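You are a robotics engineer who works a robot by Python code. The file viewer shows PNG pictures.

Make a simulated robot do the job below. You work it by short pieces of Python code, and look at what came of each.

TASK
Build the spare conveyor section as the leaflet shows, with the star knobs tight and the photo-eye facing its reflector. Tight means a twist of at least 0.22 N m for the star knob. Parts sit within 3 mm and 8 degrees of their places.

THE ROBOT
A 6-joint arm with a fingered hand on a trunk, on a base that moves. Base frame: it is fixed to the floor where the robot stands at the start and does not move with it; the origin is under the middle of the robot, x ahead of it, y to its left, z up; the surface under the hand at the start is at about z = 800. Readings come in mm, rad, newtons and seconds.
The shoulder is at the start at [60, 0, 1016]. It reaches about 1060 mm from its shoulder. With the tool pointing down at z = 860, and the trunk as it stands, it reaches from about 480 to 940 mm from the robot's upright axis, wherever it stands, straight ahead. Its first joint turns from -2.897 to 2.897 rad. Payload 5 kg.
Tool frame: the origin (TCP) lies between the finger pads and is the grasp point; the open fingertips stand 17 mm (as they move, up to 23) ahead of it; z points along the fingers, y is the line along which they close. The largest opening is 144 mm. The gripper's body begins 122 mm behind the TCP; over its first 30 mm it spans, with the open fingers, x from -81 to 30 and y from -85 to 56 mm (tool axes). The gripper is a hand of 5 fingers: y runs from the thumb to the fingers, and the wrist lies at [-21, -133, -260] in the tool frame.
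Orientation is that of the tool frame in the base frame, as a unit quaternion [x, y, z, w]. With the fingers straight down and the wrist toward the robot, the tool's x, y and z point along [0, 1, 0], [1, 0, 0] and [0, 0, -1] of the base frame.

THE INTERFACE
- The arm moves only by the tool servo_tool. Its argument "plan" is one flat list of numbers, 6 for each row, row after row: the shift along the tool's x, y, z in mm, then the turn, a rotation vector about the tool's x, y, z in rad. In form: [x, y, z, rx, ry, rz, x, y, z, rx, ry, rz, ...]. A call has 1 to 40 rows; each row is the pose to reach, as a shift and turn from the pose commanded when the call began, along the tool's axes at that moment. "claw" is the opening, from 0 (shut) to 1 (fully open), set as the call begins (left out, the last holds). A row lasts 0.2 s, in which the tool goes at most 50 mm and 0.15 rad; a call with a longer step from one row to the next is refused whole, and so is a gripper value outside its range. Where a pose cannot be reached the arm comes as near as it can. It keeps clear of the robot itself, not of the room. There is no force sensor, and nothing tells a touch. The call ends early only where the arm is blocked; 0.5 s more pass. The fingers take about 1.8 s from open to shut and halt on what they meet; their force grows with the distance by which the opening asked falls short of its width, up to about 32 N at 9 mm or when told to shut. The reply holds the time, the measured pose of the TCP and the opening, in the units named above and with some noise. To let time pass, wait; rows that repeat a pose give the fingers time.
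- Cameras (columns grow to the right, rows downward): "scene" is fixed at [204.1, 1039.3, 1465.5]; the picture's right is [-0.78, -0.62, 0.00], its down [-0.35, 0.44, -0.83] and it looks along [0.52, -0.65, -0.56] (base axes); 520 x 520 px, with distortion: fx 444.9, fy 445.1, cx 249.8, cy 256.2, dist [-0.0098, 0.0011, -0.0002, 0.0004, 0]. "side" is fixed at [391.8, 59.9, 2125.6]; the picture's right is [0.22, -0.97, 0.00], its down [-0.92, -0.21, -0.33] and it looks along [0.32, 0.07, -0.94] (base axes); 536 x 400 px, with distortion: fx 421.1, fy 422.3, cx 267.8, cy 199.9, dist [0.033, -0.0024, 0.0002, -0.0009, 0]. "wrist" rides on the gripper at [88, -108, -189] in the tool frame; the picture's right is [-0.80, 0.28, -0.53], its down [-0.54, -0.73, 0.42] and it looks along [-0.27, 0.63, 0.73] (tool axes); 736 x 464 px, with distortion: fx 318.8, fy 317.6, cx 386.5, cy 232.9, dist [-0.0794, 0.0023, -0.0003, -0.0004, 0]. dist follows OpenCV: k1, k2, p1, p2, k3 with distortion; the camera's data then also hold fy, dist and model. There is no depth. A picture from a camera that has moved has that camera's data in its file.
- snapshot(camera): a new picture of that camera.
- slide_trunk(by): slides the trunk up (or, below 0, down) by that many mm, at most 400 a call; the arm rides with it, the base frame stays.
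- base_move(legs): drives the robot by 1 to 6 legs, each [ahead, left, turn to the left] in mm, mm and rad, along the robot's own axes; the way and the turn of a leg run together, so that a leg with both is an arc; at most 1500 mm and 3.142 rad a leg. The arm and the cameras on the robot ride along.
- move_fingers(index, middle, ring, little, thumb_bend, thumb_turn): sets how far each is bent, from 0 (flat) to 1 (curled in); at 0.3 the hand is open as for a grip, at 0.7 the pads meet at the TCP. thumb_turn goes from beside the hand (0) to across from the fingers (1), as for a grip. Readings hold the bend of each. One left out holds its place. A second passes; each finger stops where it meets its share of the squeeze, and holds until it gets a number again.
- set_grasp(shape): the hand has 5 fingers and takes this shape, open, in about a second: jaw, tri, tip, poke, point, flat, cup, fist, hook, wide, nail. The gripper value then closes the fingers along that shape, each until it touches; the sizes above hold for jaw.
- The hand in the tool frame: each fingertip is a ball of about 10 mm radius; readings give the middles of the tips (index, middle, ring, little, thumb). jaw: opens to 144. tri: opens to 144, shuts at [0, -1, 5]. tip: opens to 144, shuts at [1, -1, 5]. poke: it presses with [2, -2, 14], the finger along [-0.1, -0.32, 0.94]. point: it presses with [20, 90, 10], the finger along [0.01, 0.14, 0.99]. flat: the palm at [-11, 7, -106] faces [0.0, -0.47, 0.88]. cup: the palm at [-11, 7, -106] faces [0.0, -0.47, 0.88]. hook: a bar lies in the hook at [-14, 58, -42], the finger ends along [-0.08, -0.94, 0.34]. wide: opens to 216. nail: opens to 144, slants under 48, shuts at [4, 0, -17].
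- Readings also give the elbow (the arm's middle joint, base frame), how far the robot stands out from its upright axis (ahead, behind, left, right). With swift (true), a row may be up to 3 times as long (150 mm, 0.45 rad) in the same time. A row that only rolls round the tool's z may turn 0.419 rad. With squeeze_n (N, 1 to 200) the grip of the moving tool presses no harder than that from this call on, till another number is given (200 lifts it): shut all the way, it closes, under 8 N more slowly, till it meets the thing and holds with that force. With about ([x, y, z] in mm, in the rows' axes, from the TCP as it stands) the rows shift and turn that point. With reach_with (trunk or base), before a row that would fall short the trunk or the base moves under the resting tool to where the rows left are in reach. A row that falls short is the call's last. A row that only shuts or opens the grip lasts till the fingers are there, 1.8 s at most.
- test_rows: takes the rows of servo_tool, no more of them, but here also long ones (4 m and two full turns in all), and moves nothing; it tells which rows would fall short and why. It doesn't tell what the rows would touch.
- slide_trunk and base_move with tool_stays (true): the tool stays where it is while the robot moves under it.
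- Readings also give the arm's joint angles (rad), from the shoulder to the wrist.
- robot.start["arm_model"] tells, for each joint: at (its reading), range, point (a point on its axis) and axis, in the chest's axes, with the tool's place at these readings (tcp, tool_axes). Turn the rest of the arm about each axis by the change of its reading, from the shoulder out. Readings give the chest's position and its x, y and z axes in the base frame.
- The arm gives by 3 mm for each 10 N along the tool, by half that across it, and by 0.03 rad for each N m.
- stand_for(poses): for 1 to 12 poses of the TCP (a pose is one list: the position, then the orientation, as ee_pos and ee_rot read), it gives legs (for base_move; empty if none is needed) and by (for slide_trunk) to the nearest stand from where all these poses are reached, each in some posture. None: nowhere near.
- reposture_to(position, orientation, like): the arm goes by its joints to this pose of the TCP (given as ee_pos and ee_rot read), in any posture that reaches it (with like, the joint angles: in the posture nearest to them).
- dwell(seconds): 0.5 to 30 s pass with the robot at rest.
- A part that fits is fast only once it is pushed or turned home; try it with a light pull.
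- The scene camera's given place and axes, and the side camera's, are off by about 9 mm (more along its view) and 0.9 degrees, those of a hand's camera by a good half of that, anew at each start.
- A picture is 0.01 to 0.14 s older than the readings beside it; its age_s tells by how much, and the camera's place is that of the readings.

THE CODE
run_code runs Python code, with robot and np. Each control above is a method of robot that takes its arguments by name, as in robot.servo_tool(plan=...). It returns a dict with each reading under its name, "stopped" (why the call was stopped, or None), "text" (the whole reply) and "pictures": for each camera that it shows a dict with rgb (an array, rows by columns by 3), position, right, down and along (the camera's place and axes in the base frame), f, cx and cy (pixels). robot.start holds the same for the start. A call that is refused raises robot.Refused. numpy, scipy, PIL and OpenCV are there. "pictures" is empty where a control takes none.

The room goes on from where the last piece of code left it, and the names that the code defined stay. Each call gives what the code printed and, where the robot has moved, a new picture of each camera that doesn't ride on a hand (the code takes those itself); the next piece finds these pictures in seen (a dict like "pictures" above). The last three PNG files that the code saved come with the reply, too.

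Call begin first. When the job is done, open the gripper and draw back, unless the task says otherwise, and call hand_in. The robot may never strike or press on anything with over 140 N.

Request:
begin()

```text
The code runs in /workdir/runs/start0.
t: 0.0
ee_pos: [538.7, -6.7, 1076.5]
ee_rot: [0.707, 0.707, 0.0, 0.0]
width: 143.7
shape: jaw
bend: [0.3, 0.3, 0.3, 0.3, 0.3, 0.97]
fingertips: [[8.8, 81.5, 5.5], [-16.2, 82.4, 5.9], [-38.6, 82.5, 0.0], [-61.6, 79.8, -26.0], [0.0, -82.6, 2.6]]
joint angles: [0.082, -0.295, 0.0, 2.03, -0.164, 0.89, -0.351]
elbow: [-7.8, 4.6, 1364.6]
trunk travel left (down, up): [-425.0, 165.0]
robot x, y, heading: [2.6, -0.6, 0.001]
stands out: [646.0, 319.0, 319.0, 319.0]
chest position: [-0.1, -0.4, 1016.3]
chest axes: [[1.0, 0.0, -0.0004], [0.0, 1.0, -0.0004], [0.0004, 0.0004, 1.0]]
at 0 s; pictures: scene, side
```

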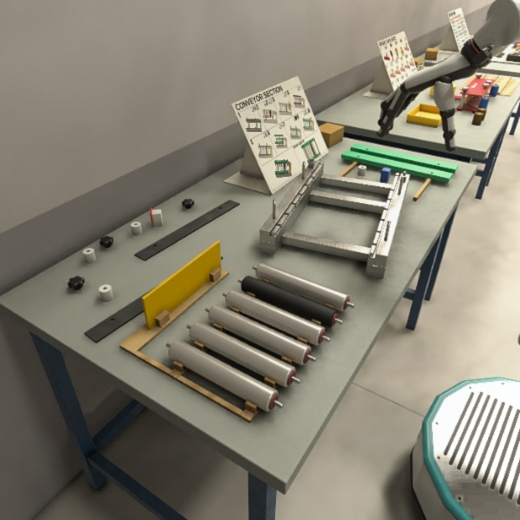

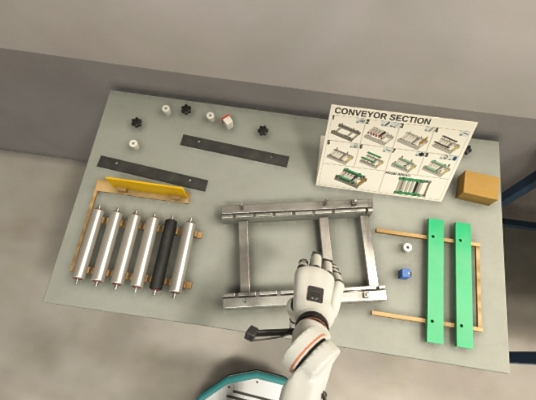

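```python
import numpy as np, cv2, json
from PIL import Image
print({k:(v if k!='pictures' else list(v)) for k,v in robot.start.items() if k!='text'})
r=robot.snapshot(camera='wrist')
print(r['text'])
p=r['pictures']['wrist']
print({k:v for k,v in p.items() if k!='rgb'})
Image.fromarray(p['rgb']).save('w.png')
for c in ['scene','side']:
    im=robot.start['pictures'][c]['rgb']
    Image.fromarray(im).resize((im.shape[1]*3,im.shape[0]*3),Image.LANCZOS).save(c+'.png')
```

```text
{'stopped': None, 't': 0.0, 'ee_pos': [538.7, -6.7, 1076.5], 'ee_rot': [0.707, 0.707, 0.0, 0.0], 'width': 143.7, 'shape': 'jaw', 'bend': [0.3, 0.3, 0.3, 0.3, 0.3, 0.97], 'fingertips': [[8.8, 81.5, 5.5], [-16.2, 82.4, 5.9], [-38.6, 82.5, 0.0], [-61.6, 79.8, -26.0], [0.0, -82.6, 2.6]], 'joint angles': [0.082, -0.295, 0.0, 2.03, -0.164, 0.89, -0.351], 'elbow': [-7.8, 4.6, 1364.6], 'trunk travel left (down, up)': [-425.0, 165.0], 'robot x, y, heading': [2.6, -0.6, 0.001], 'stands out': [646.0, 319.0, 319.0, 319.0], 'chest position': [-0.1, -0.4, 1016.3], 'chest axes': [[1.0, 0.0, -0.0004], [0.0, 1.0, -0.0004], [0.0004, 0.0004, 1.0]], 'pictures': ['scene', 'wrist', 'side'], 'arm_model': {'at': [0.08151, -0.29444, 0.0, 2.02929, -0.16319, 0.88994, -0.35046], 'range': [[-2.86234, 2.86234], [-1.46608, 2.05949], [0.0, 0.0], [0.03491, 2.56563], [-2.86234, 2.86234], [-2.86234, 2.86234], [-3.00197, 3.00197]], 'point': [[59.7, -0.3, -171.4], [59.6, -0.4, 0.3], [28.9, 2.1, 101.8], [-5.5, 4.8, 350.1], [129.9, -6.3, 367.3], [404.3, -28.6, 321.9], [446.4, -28.6, 266.0]], 'axis': [[0.0004, 0.0004, -1.0], [0.0813, 0.9967, 0.0004], [0.0, 0.0, 0.0], [0.0813, 0.9967, 0.0004], [0.9834, -0.0802, -0.1629], [0.5385, 0.8134, -0.22], [0.6021, 0.0003, -0.7984]], 'slides': [False, False, False, False, False, False, False], 'tcp':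 [537.7, -7.2, 61.7], 'tool_axes': [[-0.0001, 1.0, 0.0004], [1.0, 0.0001, 0.0004], [0.0004, 0.0004, -1.0]]}}
taken
{'position': array([ 430.7,   81.5, 1265.5]), 'right': array([ 0.2843, -0.7971,  0.5328]), 'down': array([-0.7254, -0.5422, -0.4241]), 'along': array([ 0.6268, -0.2659, -0.7324]), 'f': 318.8, 'cx': 386.5, 'cy': 232.9, 'fy': 317.6, 'dist': array([-0.0794,  0.0023, -0.0003, -0.0004,  0.    ]), 'model': 'radial', 'age_s': 0.033}
at 0 s; pictures: w.png, scene.png, side.png
```

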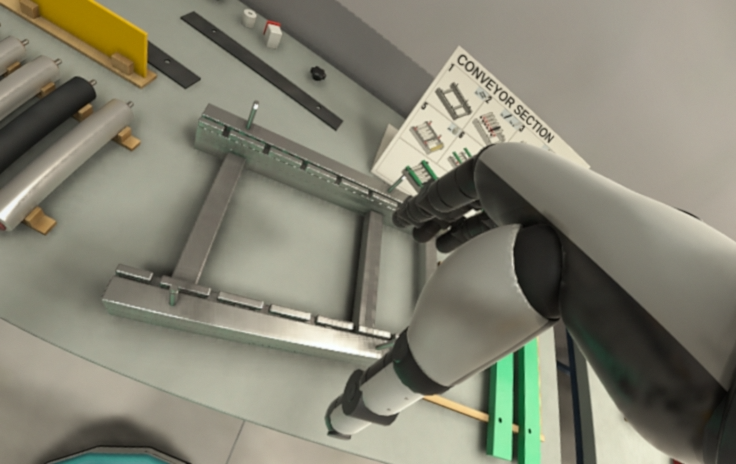

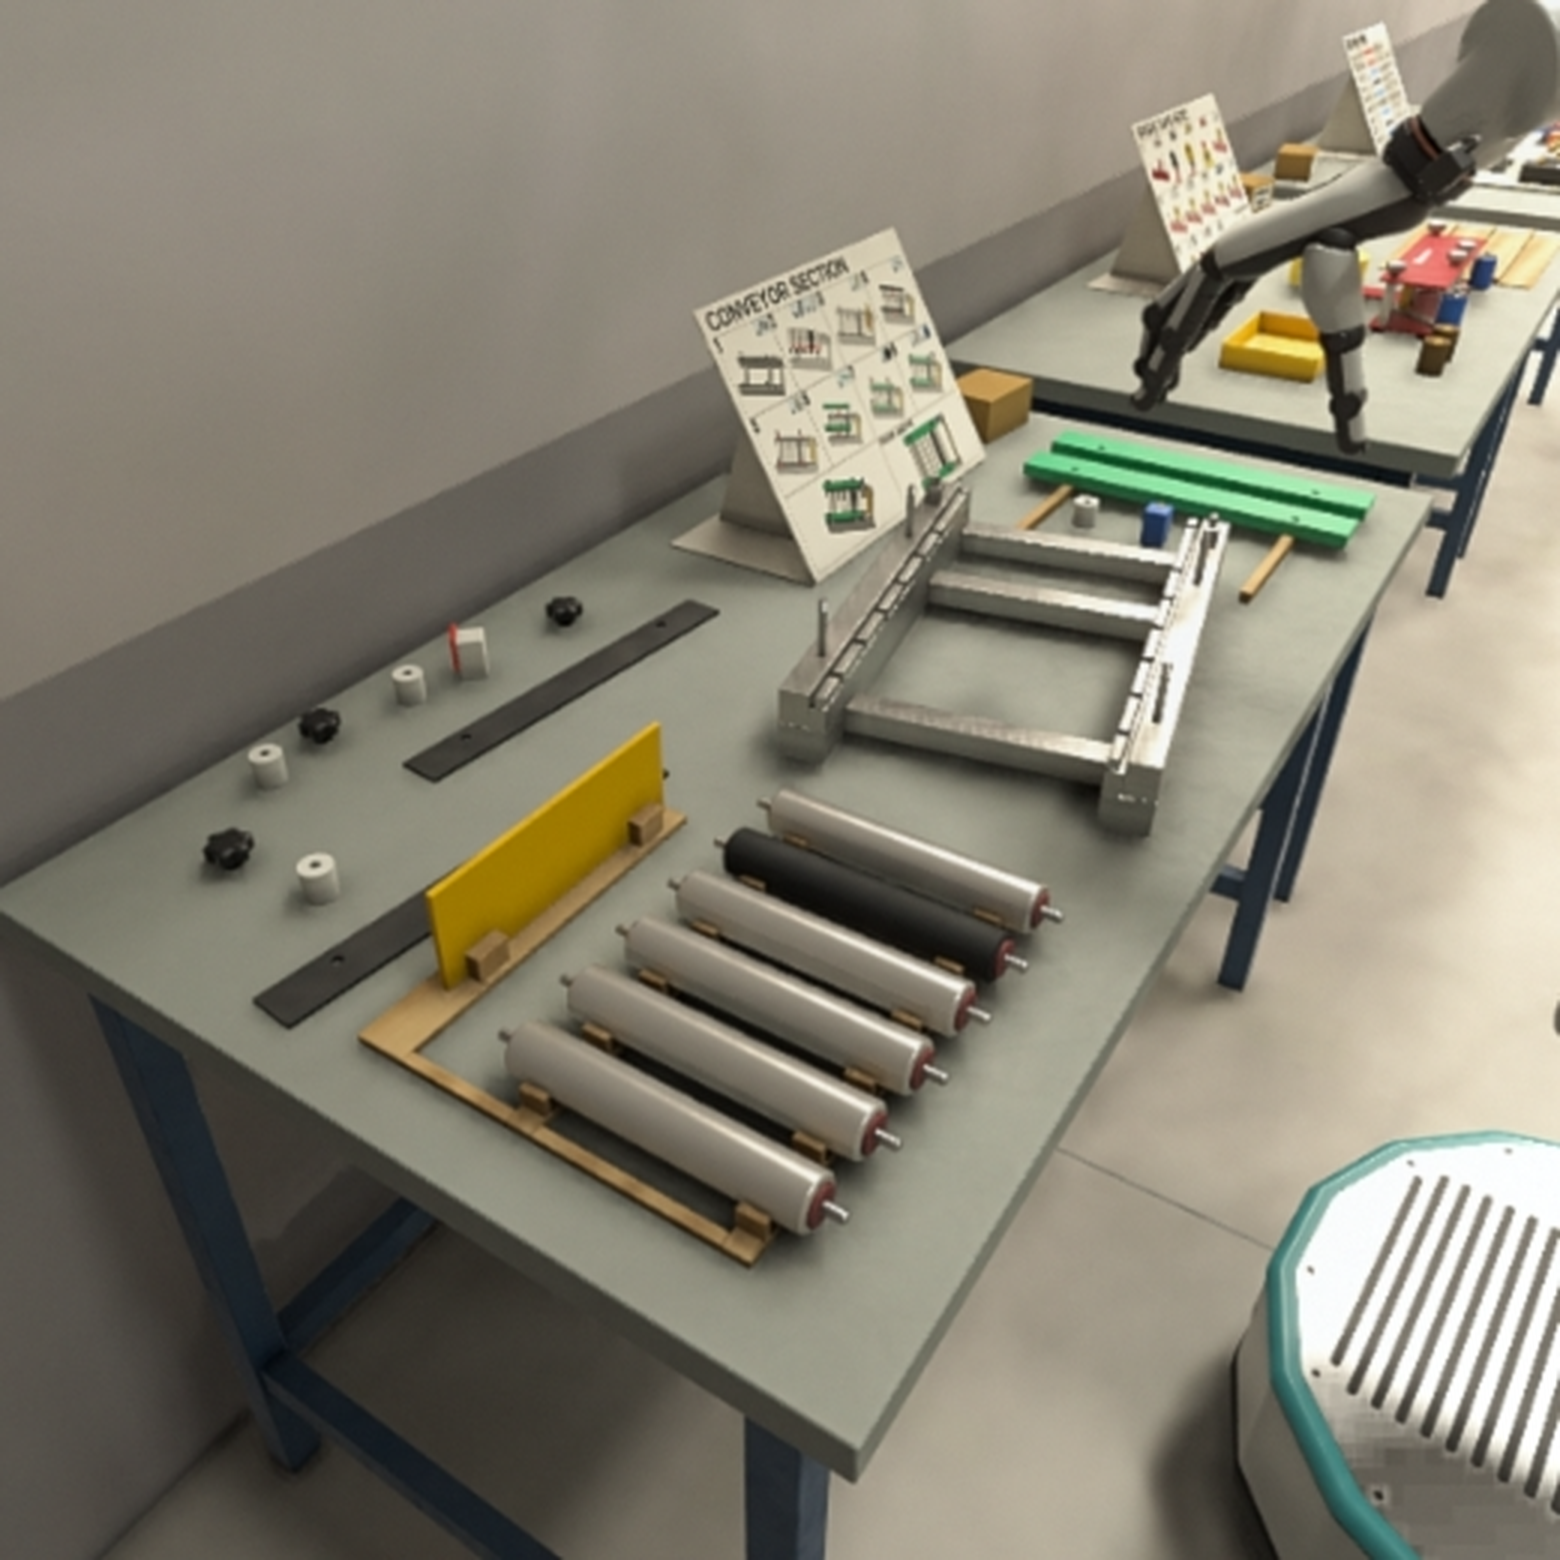

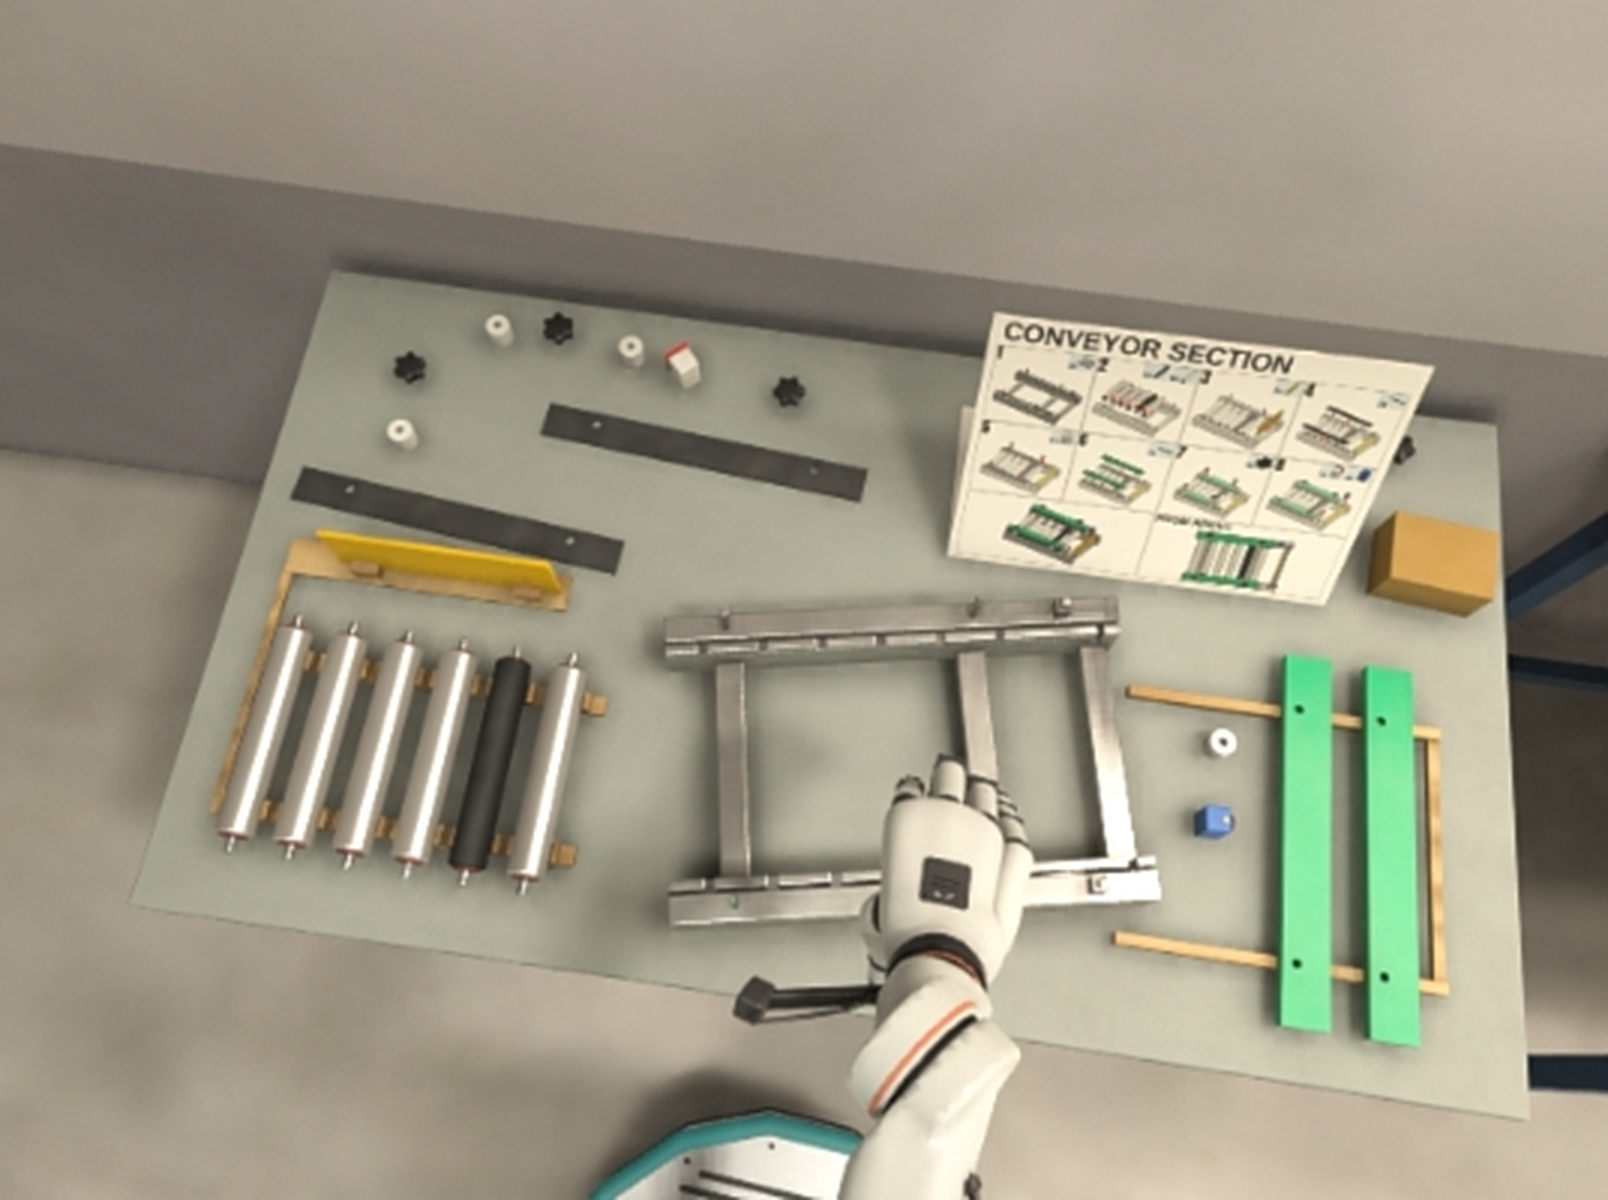

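```python
lib = r'''
import numpy as np, cv2, time
from PIL import Image, ImageDraw
from scipy.spatial.transform import Rotation as Rot, Slerp
np.set_printoptions(precision=3, suppress=True, linewidth=160)
def K_of(p):
    return np.array([[p['f'],0,p['cx']],[0,p.get('fy',p['f']),p['cy']],[0,0,1.]])
def Rc(p):
    M=np.array([p['right'],p['down'],p['along']],float).T
    u,s,vt=np.linalg.svd(M); return u@vt
def ray(p,uv):
    n=cv2.undistortPointsIter(np.array(uv,float).reshape(-1,1,2),K_of(p),np.array(p['dist'],float),None,None,(3,50,1e-9)).reshape(-1,2)
    d=np.c_[n,np.ones(len(n))]@Rc(p).T
    d/=np.linalg.norm(d,axis=1)[:,None]
    return np.array(p['position'],float), (d[0] if np.ndim(uv)==1 else d)
def onz(p,uv,z):
    o,d=ray(p,uv)
    if d.ndim==1: return o+d*(z-o[2])/d[2]
    return o+d*((z-o[2])/d[:,2])[:,None]
def proj(p,X):
    X=np.array(X,float); one=X.ndim==1
    Y=(X.reshape(-1,3)-p['position'])@Rc(p)
    uv,_=cv2.projectPoints(Y,np.zeros(3),np.zeros(3),K_of(p),np.array(p['dist'],float))
    uv=uv.reshape(-1,2)
    return uv[0] if one else uv
def tri(obs):
    A=np.zeros((3,3));b=np.zeros(3)
    for p,uv in obs:
        o,d=ray(p,uv); M=np.eye(3)-np.outer(d,d); A+=M; b+=M@o
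    X=np.linalg.solve(A,b)
    return X,[float(np.round(np.linalg.norm(proj(p,X)-uv),2)) for p,uv in obs]
def crop(p,box,s,name,grid=0,pts=None):
    im=p['rgb'] if isinstance(p,dict) else p
    x0,y0,x1,y1=[int(v) for v in box]
    I=Image.fromarray(im).crop((x0,y0,x1,y1)).resize((int((x1-x0)*s),int((y1-y0)*s)),Image.BICUBIC)
    D=ImageDraw.Draw(I)
    if grid:
        for x in range(int(np.ceil(x0/grid))*grid,x1,grid):
            X=(x-x0+.5)*s; D.line([(X,0),(X,8)],fill=(255,0,0)); D.text((X+2,8),str(x),fill=(255,255,0))
            for y in range(int(np.ceil(y0/grid))*grid,y1,grid):
                Y=(y-y0+.5)*s; D.ellipse([X-1,Y-1,X+1,Y+1],fill=(255,0,0))
        for y in range(int(np.ceil(y0/grid))*grid,y1,grid):
            Y=(y-y0+.5)*s; D.line([(0,Y),(8,Y)],fill=(255,0,0)); D.text((10,Y-5),str(y),fill=(255,255,0))
    if pts is not None:
        for u,v in np.array(pts).reshape(-1,2):
            X=(u-x0+.5)*s;Y=(v-y0+.5)*s
            D.line([(X-4,Y),(X+4,Y)],fill=(0,255,255));D.line([(X,Y-4),(X,Y+4)],fill=(0,255,255))
    if name: I.save(name)
    return I
'''
open('lib.py','w').write(lib); exec(lib)
S0=robot.start['pictures']
sc,sd=S0['scene'],S0['side']
for n,a,b in [('leaf TL',(696,311),(996,313)),('leaf TR',(892,229),(1433,367)),('leaf BL',(815,583),(948,555)),('leaf BR',(986,457),(1324,604)),
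  ('table NL',(858,1442),(132,902)),('table FL',(0,888),(335,270)),('table NR',(1432,492),(1529,1118)),
  ('knob1',(229,845),(409,366)),('sp1',(316,864),(399,430)),('blue',(1158,508),(1215,818)),('sp4',(1085,501),(1223,741))]:
    print(n,*tri([(sc,(np.array(a)+.5)/3-.5),(sd,(np.array(b)+.5)/3-.5)]))
```

```text
leaf TL [1064.878   33.673 1105.117] [3.64, 3.81]
leaf TR [1095.47  -360.482 1111.18 ] [3.88, 5.05]
leaf BL [920.192  23.406 854.729] [3.29, 3.13]
leaf BR [ 950.519 -372.351  865.067] [2.98, 3.47]
table NL [379.293 734.768 842.519] [1.64, 0.8]
table FL [1106.567  788.524  846.77 ] [1.37, 0.85]
table NR [ 490.591 -594.894  869.292] [2.73, 3.5]
knob1 [1001.729  660.168  858.838] [2.3, 1.53]
sp1 [918.727 640.379 869.335] [2.43, 1.6]
blue [ 690.754 -278.752  899.406] [2.92, 3.22]
sp4 [ 774.049 -281.384  884.019] [3.19, 3.53]
at 0 s; pictures: none, as the robot has not moved
```

```python
lib2 = r'''
from scipy.optimize import least_squares
AM=robot.start['arm_model']
JI=[0,1,3,4,5,6]
def fk_chest(q):
    R=np.eye(3);t=np.zeros(3);pts=[]
    for i in range(7):
        a=np.array(AM['axis'][i]);p=np.array(AM['point'][i])
        pts.append(R@p+t)
        if np.linalg.norm(a)<.5: continue
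        Ri=Rot.from_rotvec(a/np.linalg.norm(a)*(q[i]-AM['at'][i])).as_matrix()
        t=t+R@(p-Ri@p);R=R@Ri
    return R@np.array(AM['tcp'])+t, R@np.array(AM['tool_axes']).T, np.array(pts)
def chest(r):
    return np.array(r['chest position']),np.array(r['chest axes']).T
def ik(pos,R,q0=None,ch=None):
    c,C=ch if ch is not None else chest(ST['r'])
    if q0 is None: q0=ST['r']['joint angles']
    pt=C.T@(np.array(pos)-c);Rt=C.T@R
    lo=np.array([AM['range'][i][0] for i in JI]);hi=np.array([AM['range'][i][1] for i in JI])
    def f(x):
        q=np.zeros(7);q[JI]=x;p,Rr,_=fk_chest(q)
        return np.r_[p-pt,300*Rot.from_matrix(Rt.T@Rr).as_rotvec()]
    s=least_squares(f,np.clip(np.array(q0)[JI],lo+1e-3,hi-1e-3),bounds=(lo,hi),max_nfev=60)
    q=np.zeros(7);q[JI]=s.x
    return q,float(np.linalg.norm(s.fun))
def Rq(q): return Rot.from_quat(q).as_matrix()
def Rz(a): return Rot.from_euler('z',a,degrees=True).as_matrix()
def Rx(a): return Rot.from_euler('x',a,degrees=True).as_matrix()
def Ry(a): return Rot.from_euler('y',a,degrees=True).as_matrix()
RD=np.array([[0,1,0],[1,0,0],[0,0,-1.]]).T
def upd(r,sync=False):
    ST['r']=r
    if sync or 'p' not in ST:
        ST['p']=np.array(r['ee_pos'],float);ST['R']=Rq(r['ee_rot'])
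    return r
def meas():
    return np.array(ST['r']['ee_pos'],float),Rq(ST['r']['ee_rot'])
def rows_for(way,v=40,w=0.12,p0=None,R0=None):
    if p0 is None: p0,R0=ST['p'],ST['R']
    P=[];pp,RR=p0,R0
    for p,R in way:
        p=np.array(p,float)
        if R is None: R=RR
        rv=Rot.from_matrix(RR.T@R).as_rotvec()
        n=max(1,int(np.ceil(max(np.linalg.norm(p-pp)/v,np.linalg.norm(rv)/w)-1e-9)))
        for k in range(1,n+1):
            P.append((pp+(p-pp)*k/n,RR@Rot.from_rotvec(rv*k/n).as_matrix()))
        pp,RR=p,R
    return P
def plan_of(P,p0,R0):
    return [float(x) for p,R in P for x in np.r_[R0.T@(p-p0),Rot.from_matrix(R0.T@R).as_rotvec()]]
def run_rows(P,quiet=False,**kw):
    i=0
    while i<len(P):
        j=i
        while j<len(P) and j-i<40 and Rot.from_matrix(ST['R'].T@P[j][1]).magnitude()<2.8: j+=1
        c=P[i:j];i=j
        r=robot.servo_tool(plan=plan_of(c,ST['p'],ST['R']),**kw)
        ST['r']=r;ST['p'],ST['R']=c[-1][0].copy(),c[-1][1].copy()
        pm,Rm=meas();e=pm-ST['p'];er=Rot.from_matrix(Rm@ST['R'].T).as_rotvec()
        if r['stopped'] or np.linalg.norm(e)>25:
            print('STOPPED',r['stopped'],'err',e,er);print(r['text']);upd(r,True);raise RuntimeError('stopped')
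    if not quiet: print('at',pm,'err',np.round(e,1),np.round(np.degrees(er),1),'w',r['width'],'q',np.round(r['joint angles'],2),'t',r['t'])
    return r
def go(p=None,R=None,v=40,w=0.12,**kw):
    if p is None:p=ST['p']
    return run_rows(rows_for([(p,R)],v,w),**kw)
def path(way,v=40,w=0.12,**kw):
    return run_rows(rows_for(way,v,w),**kw)
def rel(d,v=20,**kw):
    return go(ST['p']+np.array(d,float),None,v,**kw)
def test(way):
    P=rows_for(way,300,0.8)
    r=robot.test_rows(plan=plan_of(P,ST['p'],ST['R']));return r['text']
CAMP=np.array([88,-108,-189.])
_p=robot.start['pictures']['wrist'];_R=Rq(robot.start['ee_rot'])
CAMR=_R.T@Rc(_p);CAMP=_R.T@(np.array(_p['position'])-robot.start['ee_pos'])
def snap(name=None,cam='wrist'):
    r=robot.snapshot(camera=cam);p=r['pictures'][cam]
    p['tp'],p['tR']=meas()
    if name:
        PIC[name]=p;Image.fromarray(p['rgb']).save(name+'.png')
    return p
def look_pose(target,d,dist,uv=(230,200),up=(0,0,1)):
    # tool pose such that the pixel uv looks along d at target from dist; picture's up toward 'up'
    d=np.array(d,float);d/=np.linalg.norm(d)
    c=np.array([(uv[0]-386.5)/318.8,(uv[1]-232.9)/317.6,1]);c/=np.linalg.norm(c)
    def fr(a,u):
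        u=np.array(u,float);u=u-a*(a@u);u/=np.linalg.norm(u);return np.array([a,u,np.cross(a,u)]).T
    Rw=fr(d,up)@fr(c,[0,-1,0]).T
    R=Rw@CAMR.T
    return np.array(target)-d*dist-R@CAMP,R
'''
ST={};PIC={}
open('lib2.py','w').write(lib2); exec(lib2)
upd(robot.start,True)
print(CAMP,CAMR)
Lc=np.array([1005,-170,975.]);Ln=np.array([-0.86,-0.07,0.5])
for dist in [330,400]:
  for up in [(0,0,1),(0,0.5,1),(0,-.5,1),(0,-1,1)]:
    p,R=look_pose(Lc,-Ln,dist,(230,200),up)
    print(dist,up,p,'z',R[:,2],'y',R[:,1],'dist to leaf',(p-Lc)@Ln,*ik(p,R))
```

```text
[  88.2 -108.  -189. ] [[-0.797 -0.542 -0.266]
 [ 0.284 -0.725  0.627]
 [-0.533  0.424  0.732]]
330 (0, 0, 1) [ 867.297 -282.993  980.703] z [ 0.467  0.194 -0.863] y [ 0.817 -0.467  0.338] dist to leaf 129.18538624175747 [ 0.469  0.651  0.     1.316  1.049  0.361 -0.928] 3.09215558436101e-12
330 (0, 0.5, 1) [ 898.225 -301.088 1031.366] z [ 0.483 -0.073 -0.872] y [ 0.871 -0.058  0.488] dist to leaf 129.18538624175744 [ 0.46   0.699  0.     1.133  0.978  0.428 -1.354] 1.3004595560548363e-12
330 (0, -0.5, 1) [ 842.322 -236.008  944.324] z [ 0.523  0.434 -0.734] y [ 0.657 -0.753  0.022] dist to leaf 129.18538624175747 [ 0.441  0.593  0.     1.499  1.084  0.319 -0.436] 1.194056923336373e-13
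330 (0, -1, 1) [ 833.377 -195.914  934.551] z [ 0.592  0.538 -0.6  ] y [ 0.516 -0.825 -0.23 ] dist to leaf 129.18538624175747 [ 0.402  0.555  0.     1.594  1.071  0.314 -0.072] 1.913137862416184e-12
400 (0, 0, 1) [ 806.931 -287.907 1015.8  ] z [ 0.467  0.194 -0.863] y [ 0.817 -0.467  0.338] dist to leaf 198.99262082385496 [ 0.523  0.473  0.     1.505  1.1    0.409 -1.03 ] 2.121510147583617e-13
400 (0, 0.5, 1) [ 837.859 -306.002 1066.462] z [ 0.483 -0.073 -0.872] y [ 0.871 -0.058  0.488] dist to leaf 198.99262082385505 [ 0.511  0.513  0.     1.338  1.05   0.47  -1.468] 9.269573352946313e-13
400 (0, -0.5, 1) [ 781.956 -240.921  979.421] z [ 0.523  0.434 -0.734] y [ 0.657 -0.753  0.022] dist to leaf 198.99262082385496 [ 0.495  0.417  0.     1.678  1.111  0.369 -0.518] 2.680200425424458e-12
400 (0, -1, 1) [ 773.011 -200.828  969.648] z [ 0.592  0.538 -0.6  ] y [ 0.516 -0.825 -0.23 ] dist to leaf 198.99262082385496 [ 0.455  0.376  0.     1.771  1.084  0.362 -0.14 ] 1.3413885050465572e-12
at 0 s; pictures: none, as the robot has not moved
```

```python
upd(robot.set_grasp(shape='fist'))
p,R=look_pose(Lc,-Ln,360,(235,200),(0,0.4,1))
print(p,test([(p,R)]))
go(p,R)
a=snap('L1')
crop(a,(0,0,480,464),3,'L1c.png')
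```

```text
[ 867.143 -299.968 1035.445] every row is in reach
fingertips at the last pose, as now bent (base frame): [[824.0, -290.0, 1099.0], [820.0, -311.0, 1096.0], [810.0, -331.0, 1103.0], [806.0, -349.0, 1104.0], [882.0, -274.0, 1074.0]]
at [ 867.  -299.4 1035.8] err [-0.1  0.6  0.4] [-0.   0.3 -0.1] w 0.0 q [ 0.48  0.61  0.    1.25  0.99  0.45 -1.3 ] t 4.7
at 5 s; pictures: scene, side, L1.png, L1c.png
```

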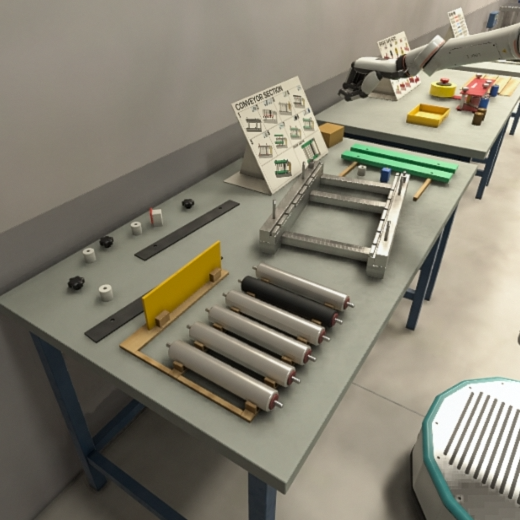

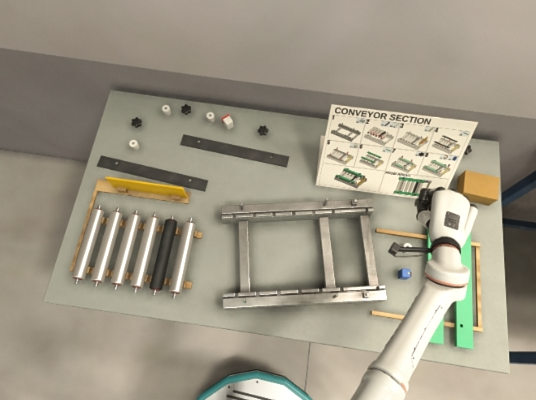

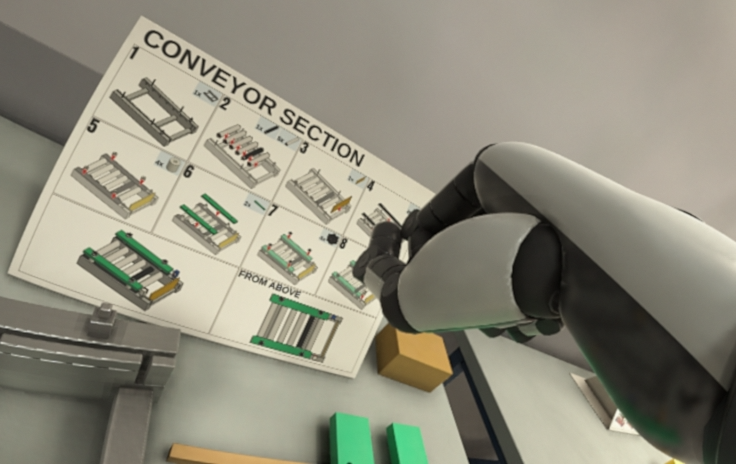

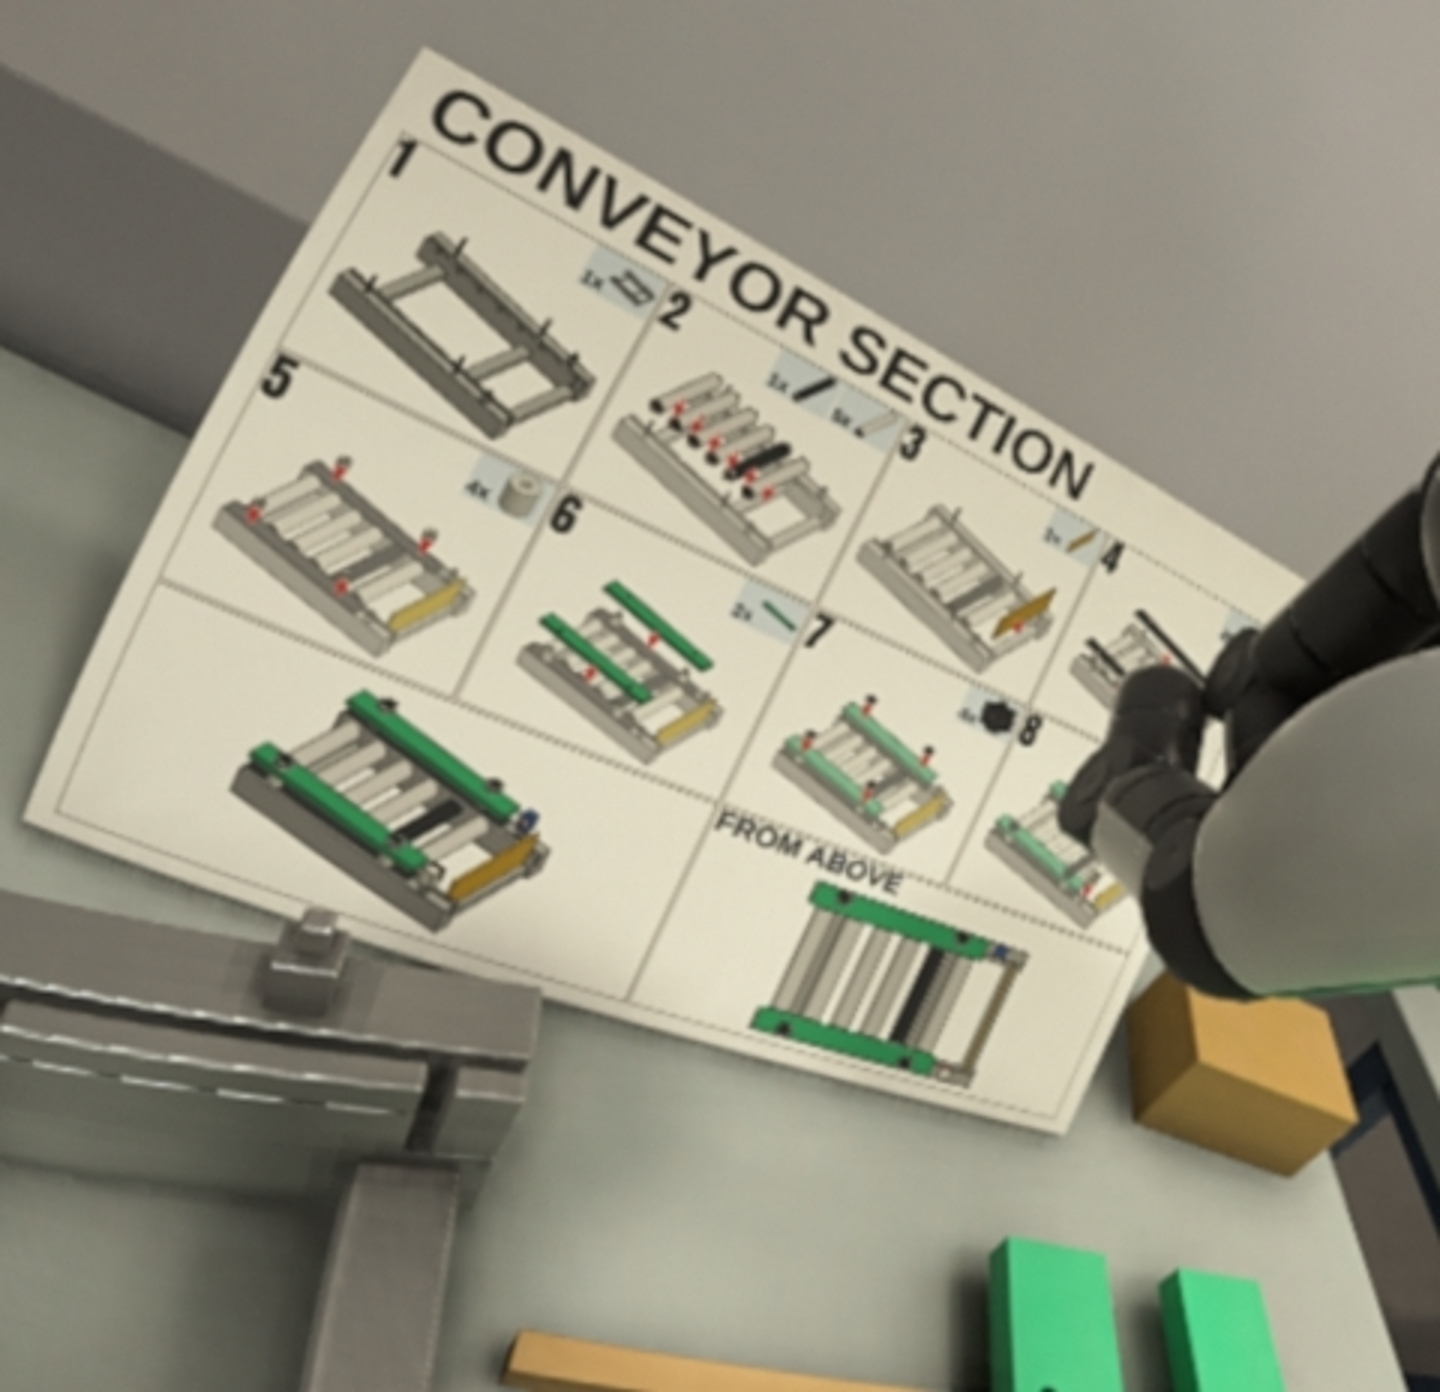

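```python
TL=np.array([1065,33,1105.]);TR=np.array([1095,-360,1111.]);BL=np.array([920,23,855.])
def lp(u,v): return TL+(TR-TL)*u+(BL-TL)*v+np.array([0,0,-5])
for name,u,v,dist in [('L2',0.8,0.45,260),('L3',0.7,0.8,260),('L4',0.3,0.75,260),('L5',0.35,0.3,260)]:
    p,R=look_pose(lp(u,v),-Ln,dist,(190,215),(0,0.5,1))
    print(name,p,(p-Lc)@Ln,*ik(p,R))
p,R=look_pose(lp(.8,.45),-Ln,260,(190,215),(0,0.5,1))
go(p,R);a=snap('L2');crop(a,(0,0,420,464),3,'L2c.png')
```

```text
L2 [ 980.484 -423.974 1032.863] 67.79385296328859 [ 0.54   1.267  0.     0.206  0.575  0.612 -0.991] 19.296896218083607
L3 [ 926.734 -388.174  944.763] 67.46285296328863 [ 0.541  0.956  0.     0.958  1.46   0.418 -1.856] 1.617714633900613e-13
L4 [ 921.984 -230.474  954.863] 65.55885296328857 [ 0.332  0.712  0.     1.358  2.304  0.273 -2.569] 2.7715616513296846e-13
L5 [ 988.734 -245.624 1067.663] 65.61435296328855 [ 0.322  0.87   0.     0.808  0.541  0.309 -0.79 ] 2.450310486843173e-13
STOPPED None err [-20.084  20.874   1.337] [0.022 0.021 0.001]
t: 6.5
ee_pos: [960.4, -403.1, 1034.2]
ee_rot: [0.72, 0.633, 0.174, 0.226]
width: 0.0
shape: fist
bend: [1.0, 1.0, 1.0, 1.0, 0.85, 0.84]
fingertips: [[7.5, -8.4, -82.0], [-14.2, -9.9, -80.7], [-34.5, -12.6, -89.1], [-51.8, -12.6, -94.5], [28.4, 24.7, -28.4]]
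joint angles: [0.536, 1.232, 0.0, 0.225, 0.501, 0.691, -0.942]
elbow: [357.7, -176.5, 1095.7]
out of reach, approached as far as the arm can: row 5 (row 5: the arm is stretched; short by 32.0 mm and 0.035 rad)
joints allow a turn about the tool's z of: [0.175, 0.0]
trunk travel left (down, up): [-425.0, 165.0]
robot x, y, heading: [2.6, -0.6, 0.001]
stands out: [986.0, 319.0, 319.0, 481.0]
chest position: [1.6, 0.7, 1014.9]
chest axes: [[1.0, 0.0, -0.0019], [0.0, 1.0, 0.0008], [0.0019, -0.0008, 1.0]]
Traceback (most recent call last):
  File "code5", line 8, in <module>
    go(p,R);a=snap('L2');crop(a,(0,0,420,464),3,'L2c.png')
    ~~^^^^^
RuntimeError: stopped
at 6 s; pictures: scene, side
```

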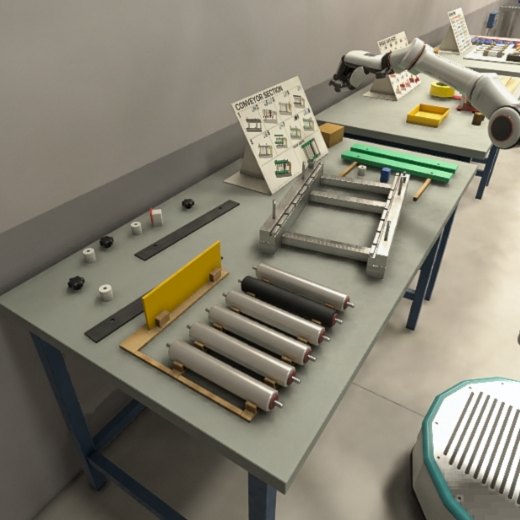

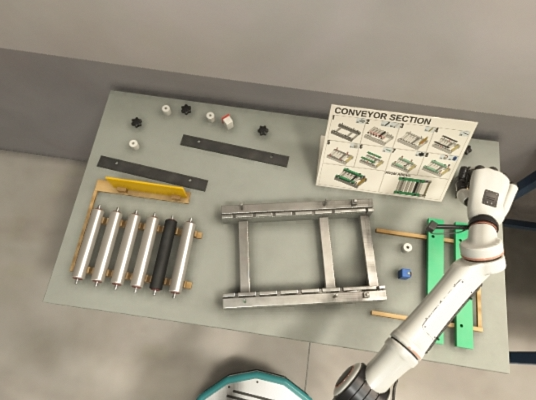

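```python
a=snap('L2')
def rect_plane(p,O,U,V,W,H,s):
    u,v=np.meshgrid(np.arange(int(W*s))/s,np.arange(int(H*s))/s)
    X=O+u[...,None]*U+v[...,None]*V
    Y=(X.reshape(-1,3)-p['position'])@Rc(p)
    x=Y[:,0]/Y[:,2];y=Y[:,1]/Y[:,2];r2=x*x+y*y;d=p['dist']
    k=1+d[0]*r2+d[1]*r2*r2
    xd=x*k+2*d[2]*x*y+d[3]*(r2+2*x*x);yd=y*k+d[2]*(r2+2*y*y)+2*d[3]*x*y
    mu=xd*p['f']+p['cx'];mv=yd*p['fy']+p['cy']
    bad=(Y[:,2]<=1)|(r2>3.2);mu[bad]=-10
    return cv2.remap(p['rgb'],mu.reshape(u.shape).astype('f4'),mv.reshape(u.shape).astype('f4'),cv2.INTER_CUBIC)
U=(TR-TL)/np.linalg.norm(TR-TL);V=(BL-TL)/np.linalg.norm(BL-TL)
Image.fromarray(rect_plane(a,TL+U*170+V*20,U,V,260,300,5)).save('L2r.png')
p,R=look_pose(lp(.7,.8),-Ln,280,(190,215),(0,0.3,1))
print(p,ik(p,R));go(p,R);a=snap('L3')
Image.fromarray(rect_plane(a,TL+U*170+V*120,U,V,260,200,6)).save('L3r.png')
```

```text
[ 897.082 -389.756  933.43 ] (array([ 0.561,  0.879,  0.   ,  1.104,  1.547,  0.394, -1.78 ]), 3.6907634123938536e-13)
at [ 894.3 -390.7  931.2] err [-2.8 -0.9 -2.2] [-0.3 -0.3  0.1] w 0.0 q [ 0.56  0.87  0.    1.12  1.6   0.4  -1.84] t 8.2
at 8 s; pictures: scene, side, L2r.png, L3.png, L3r.png
```

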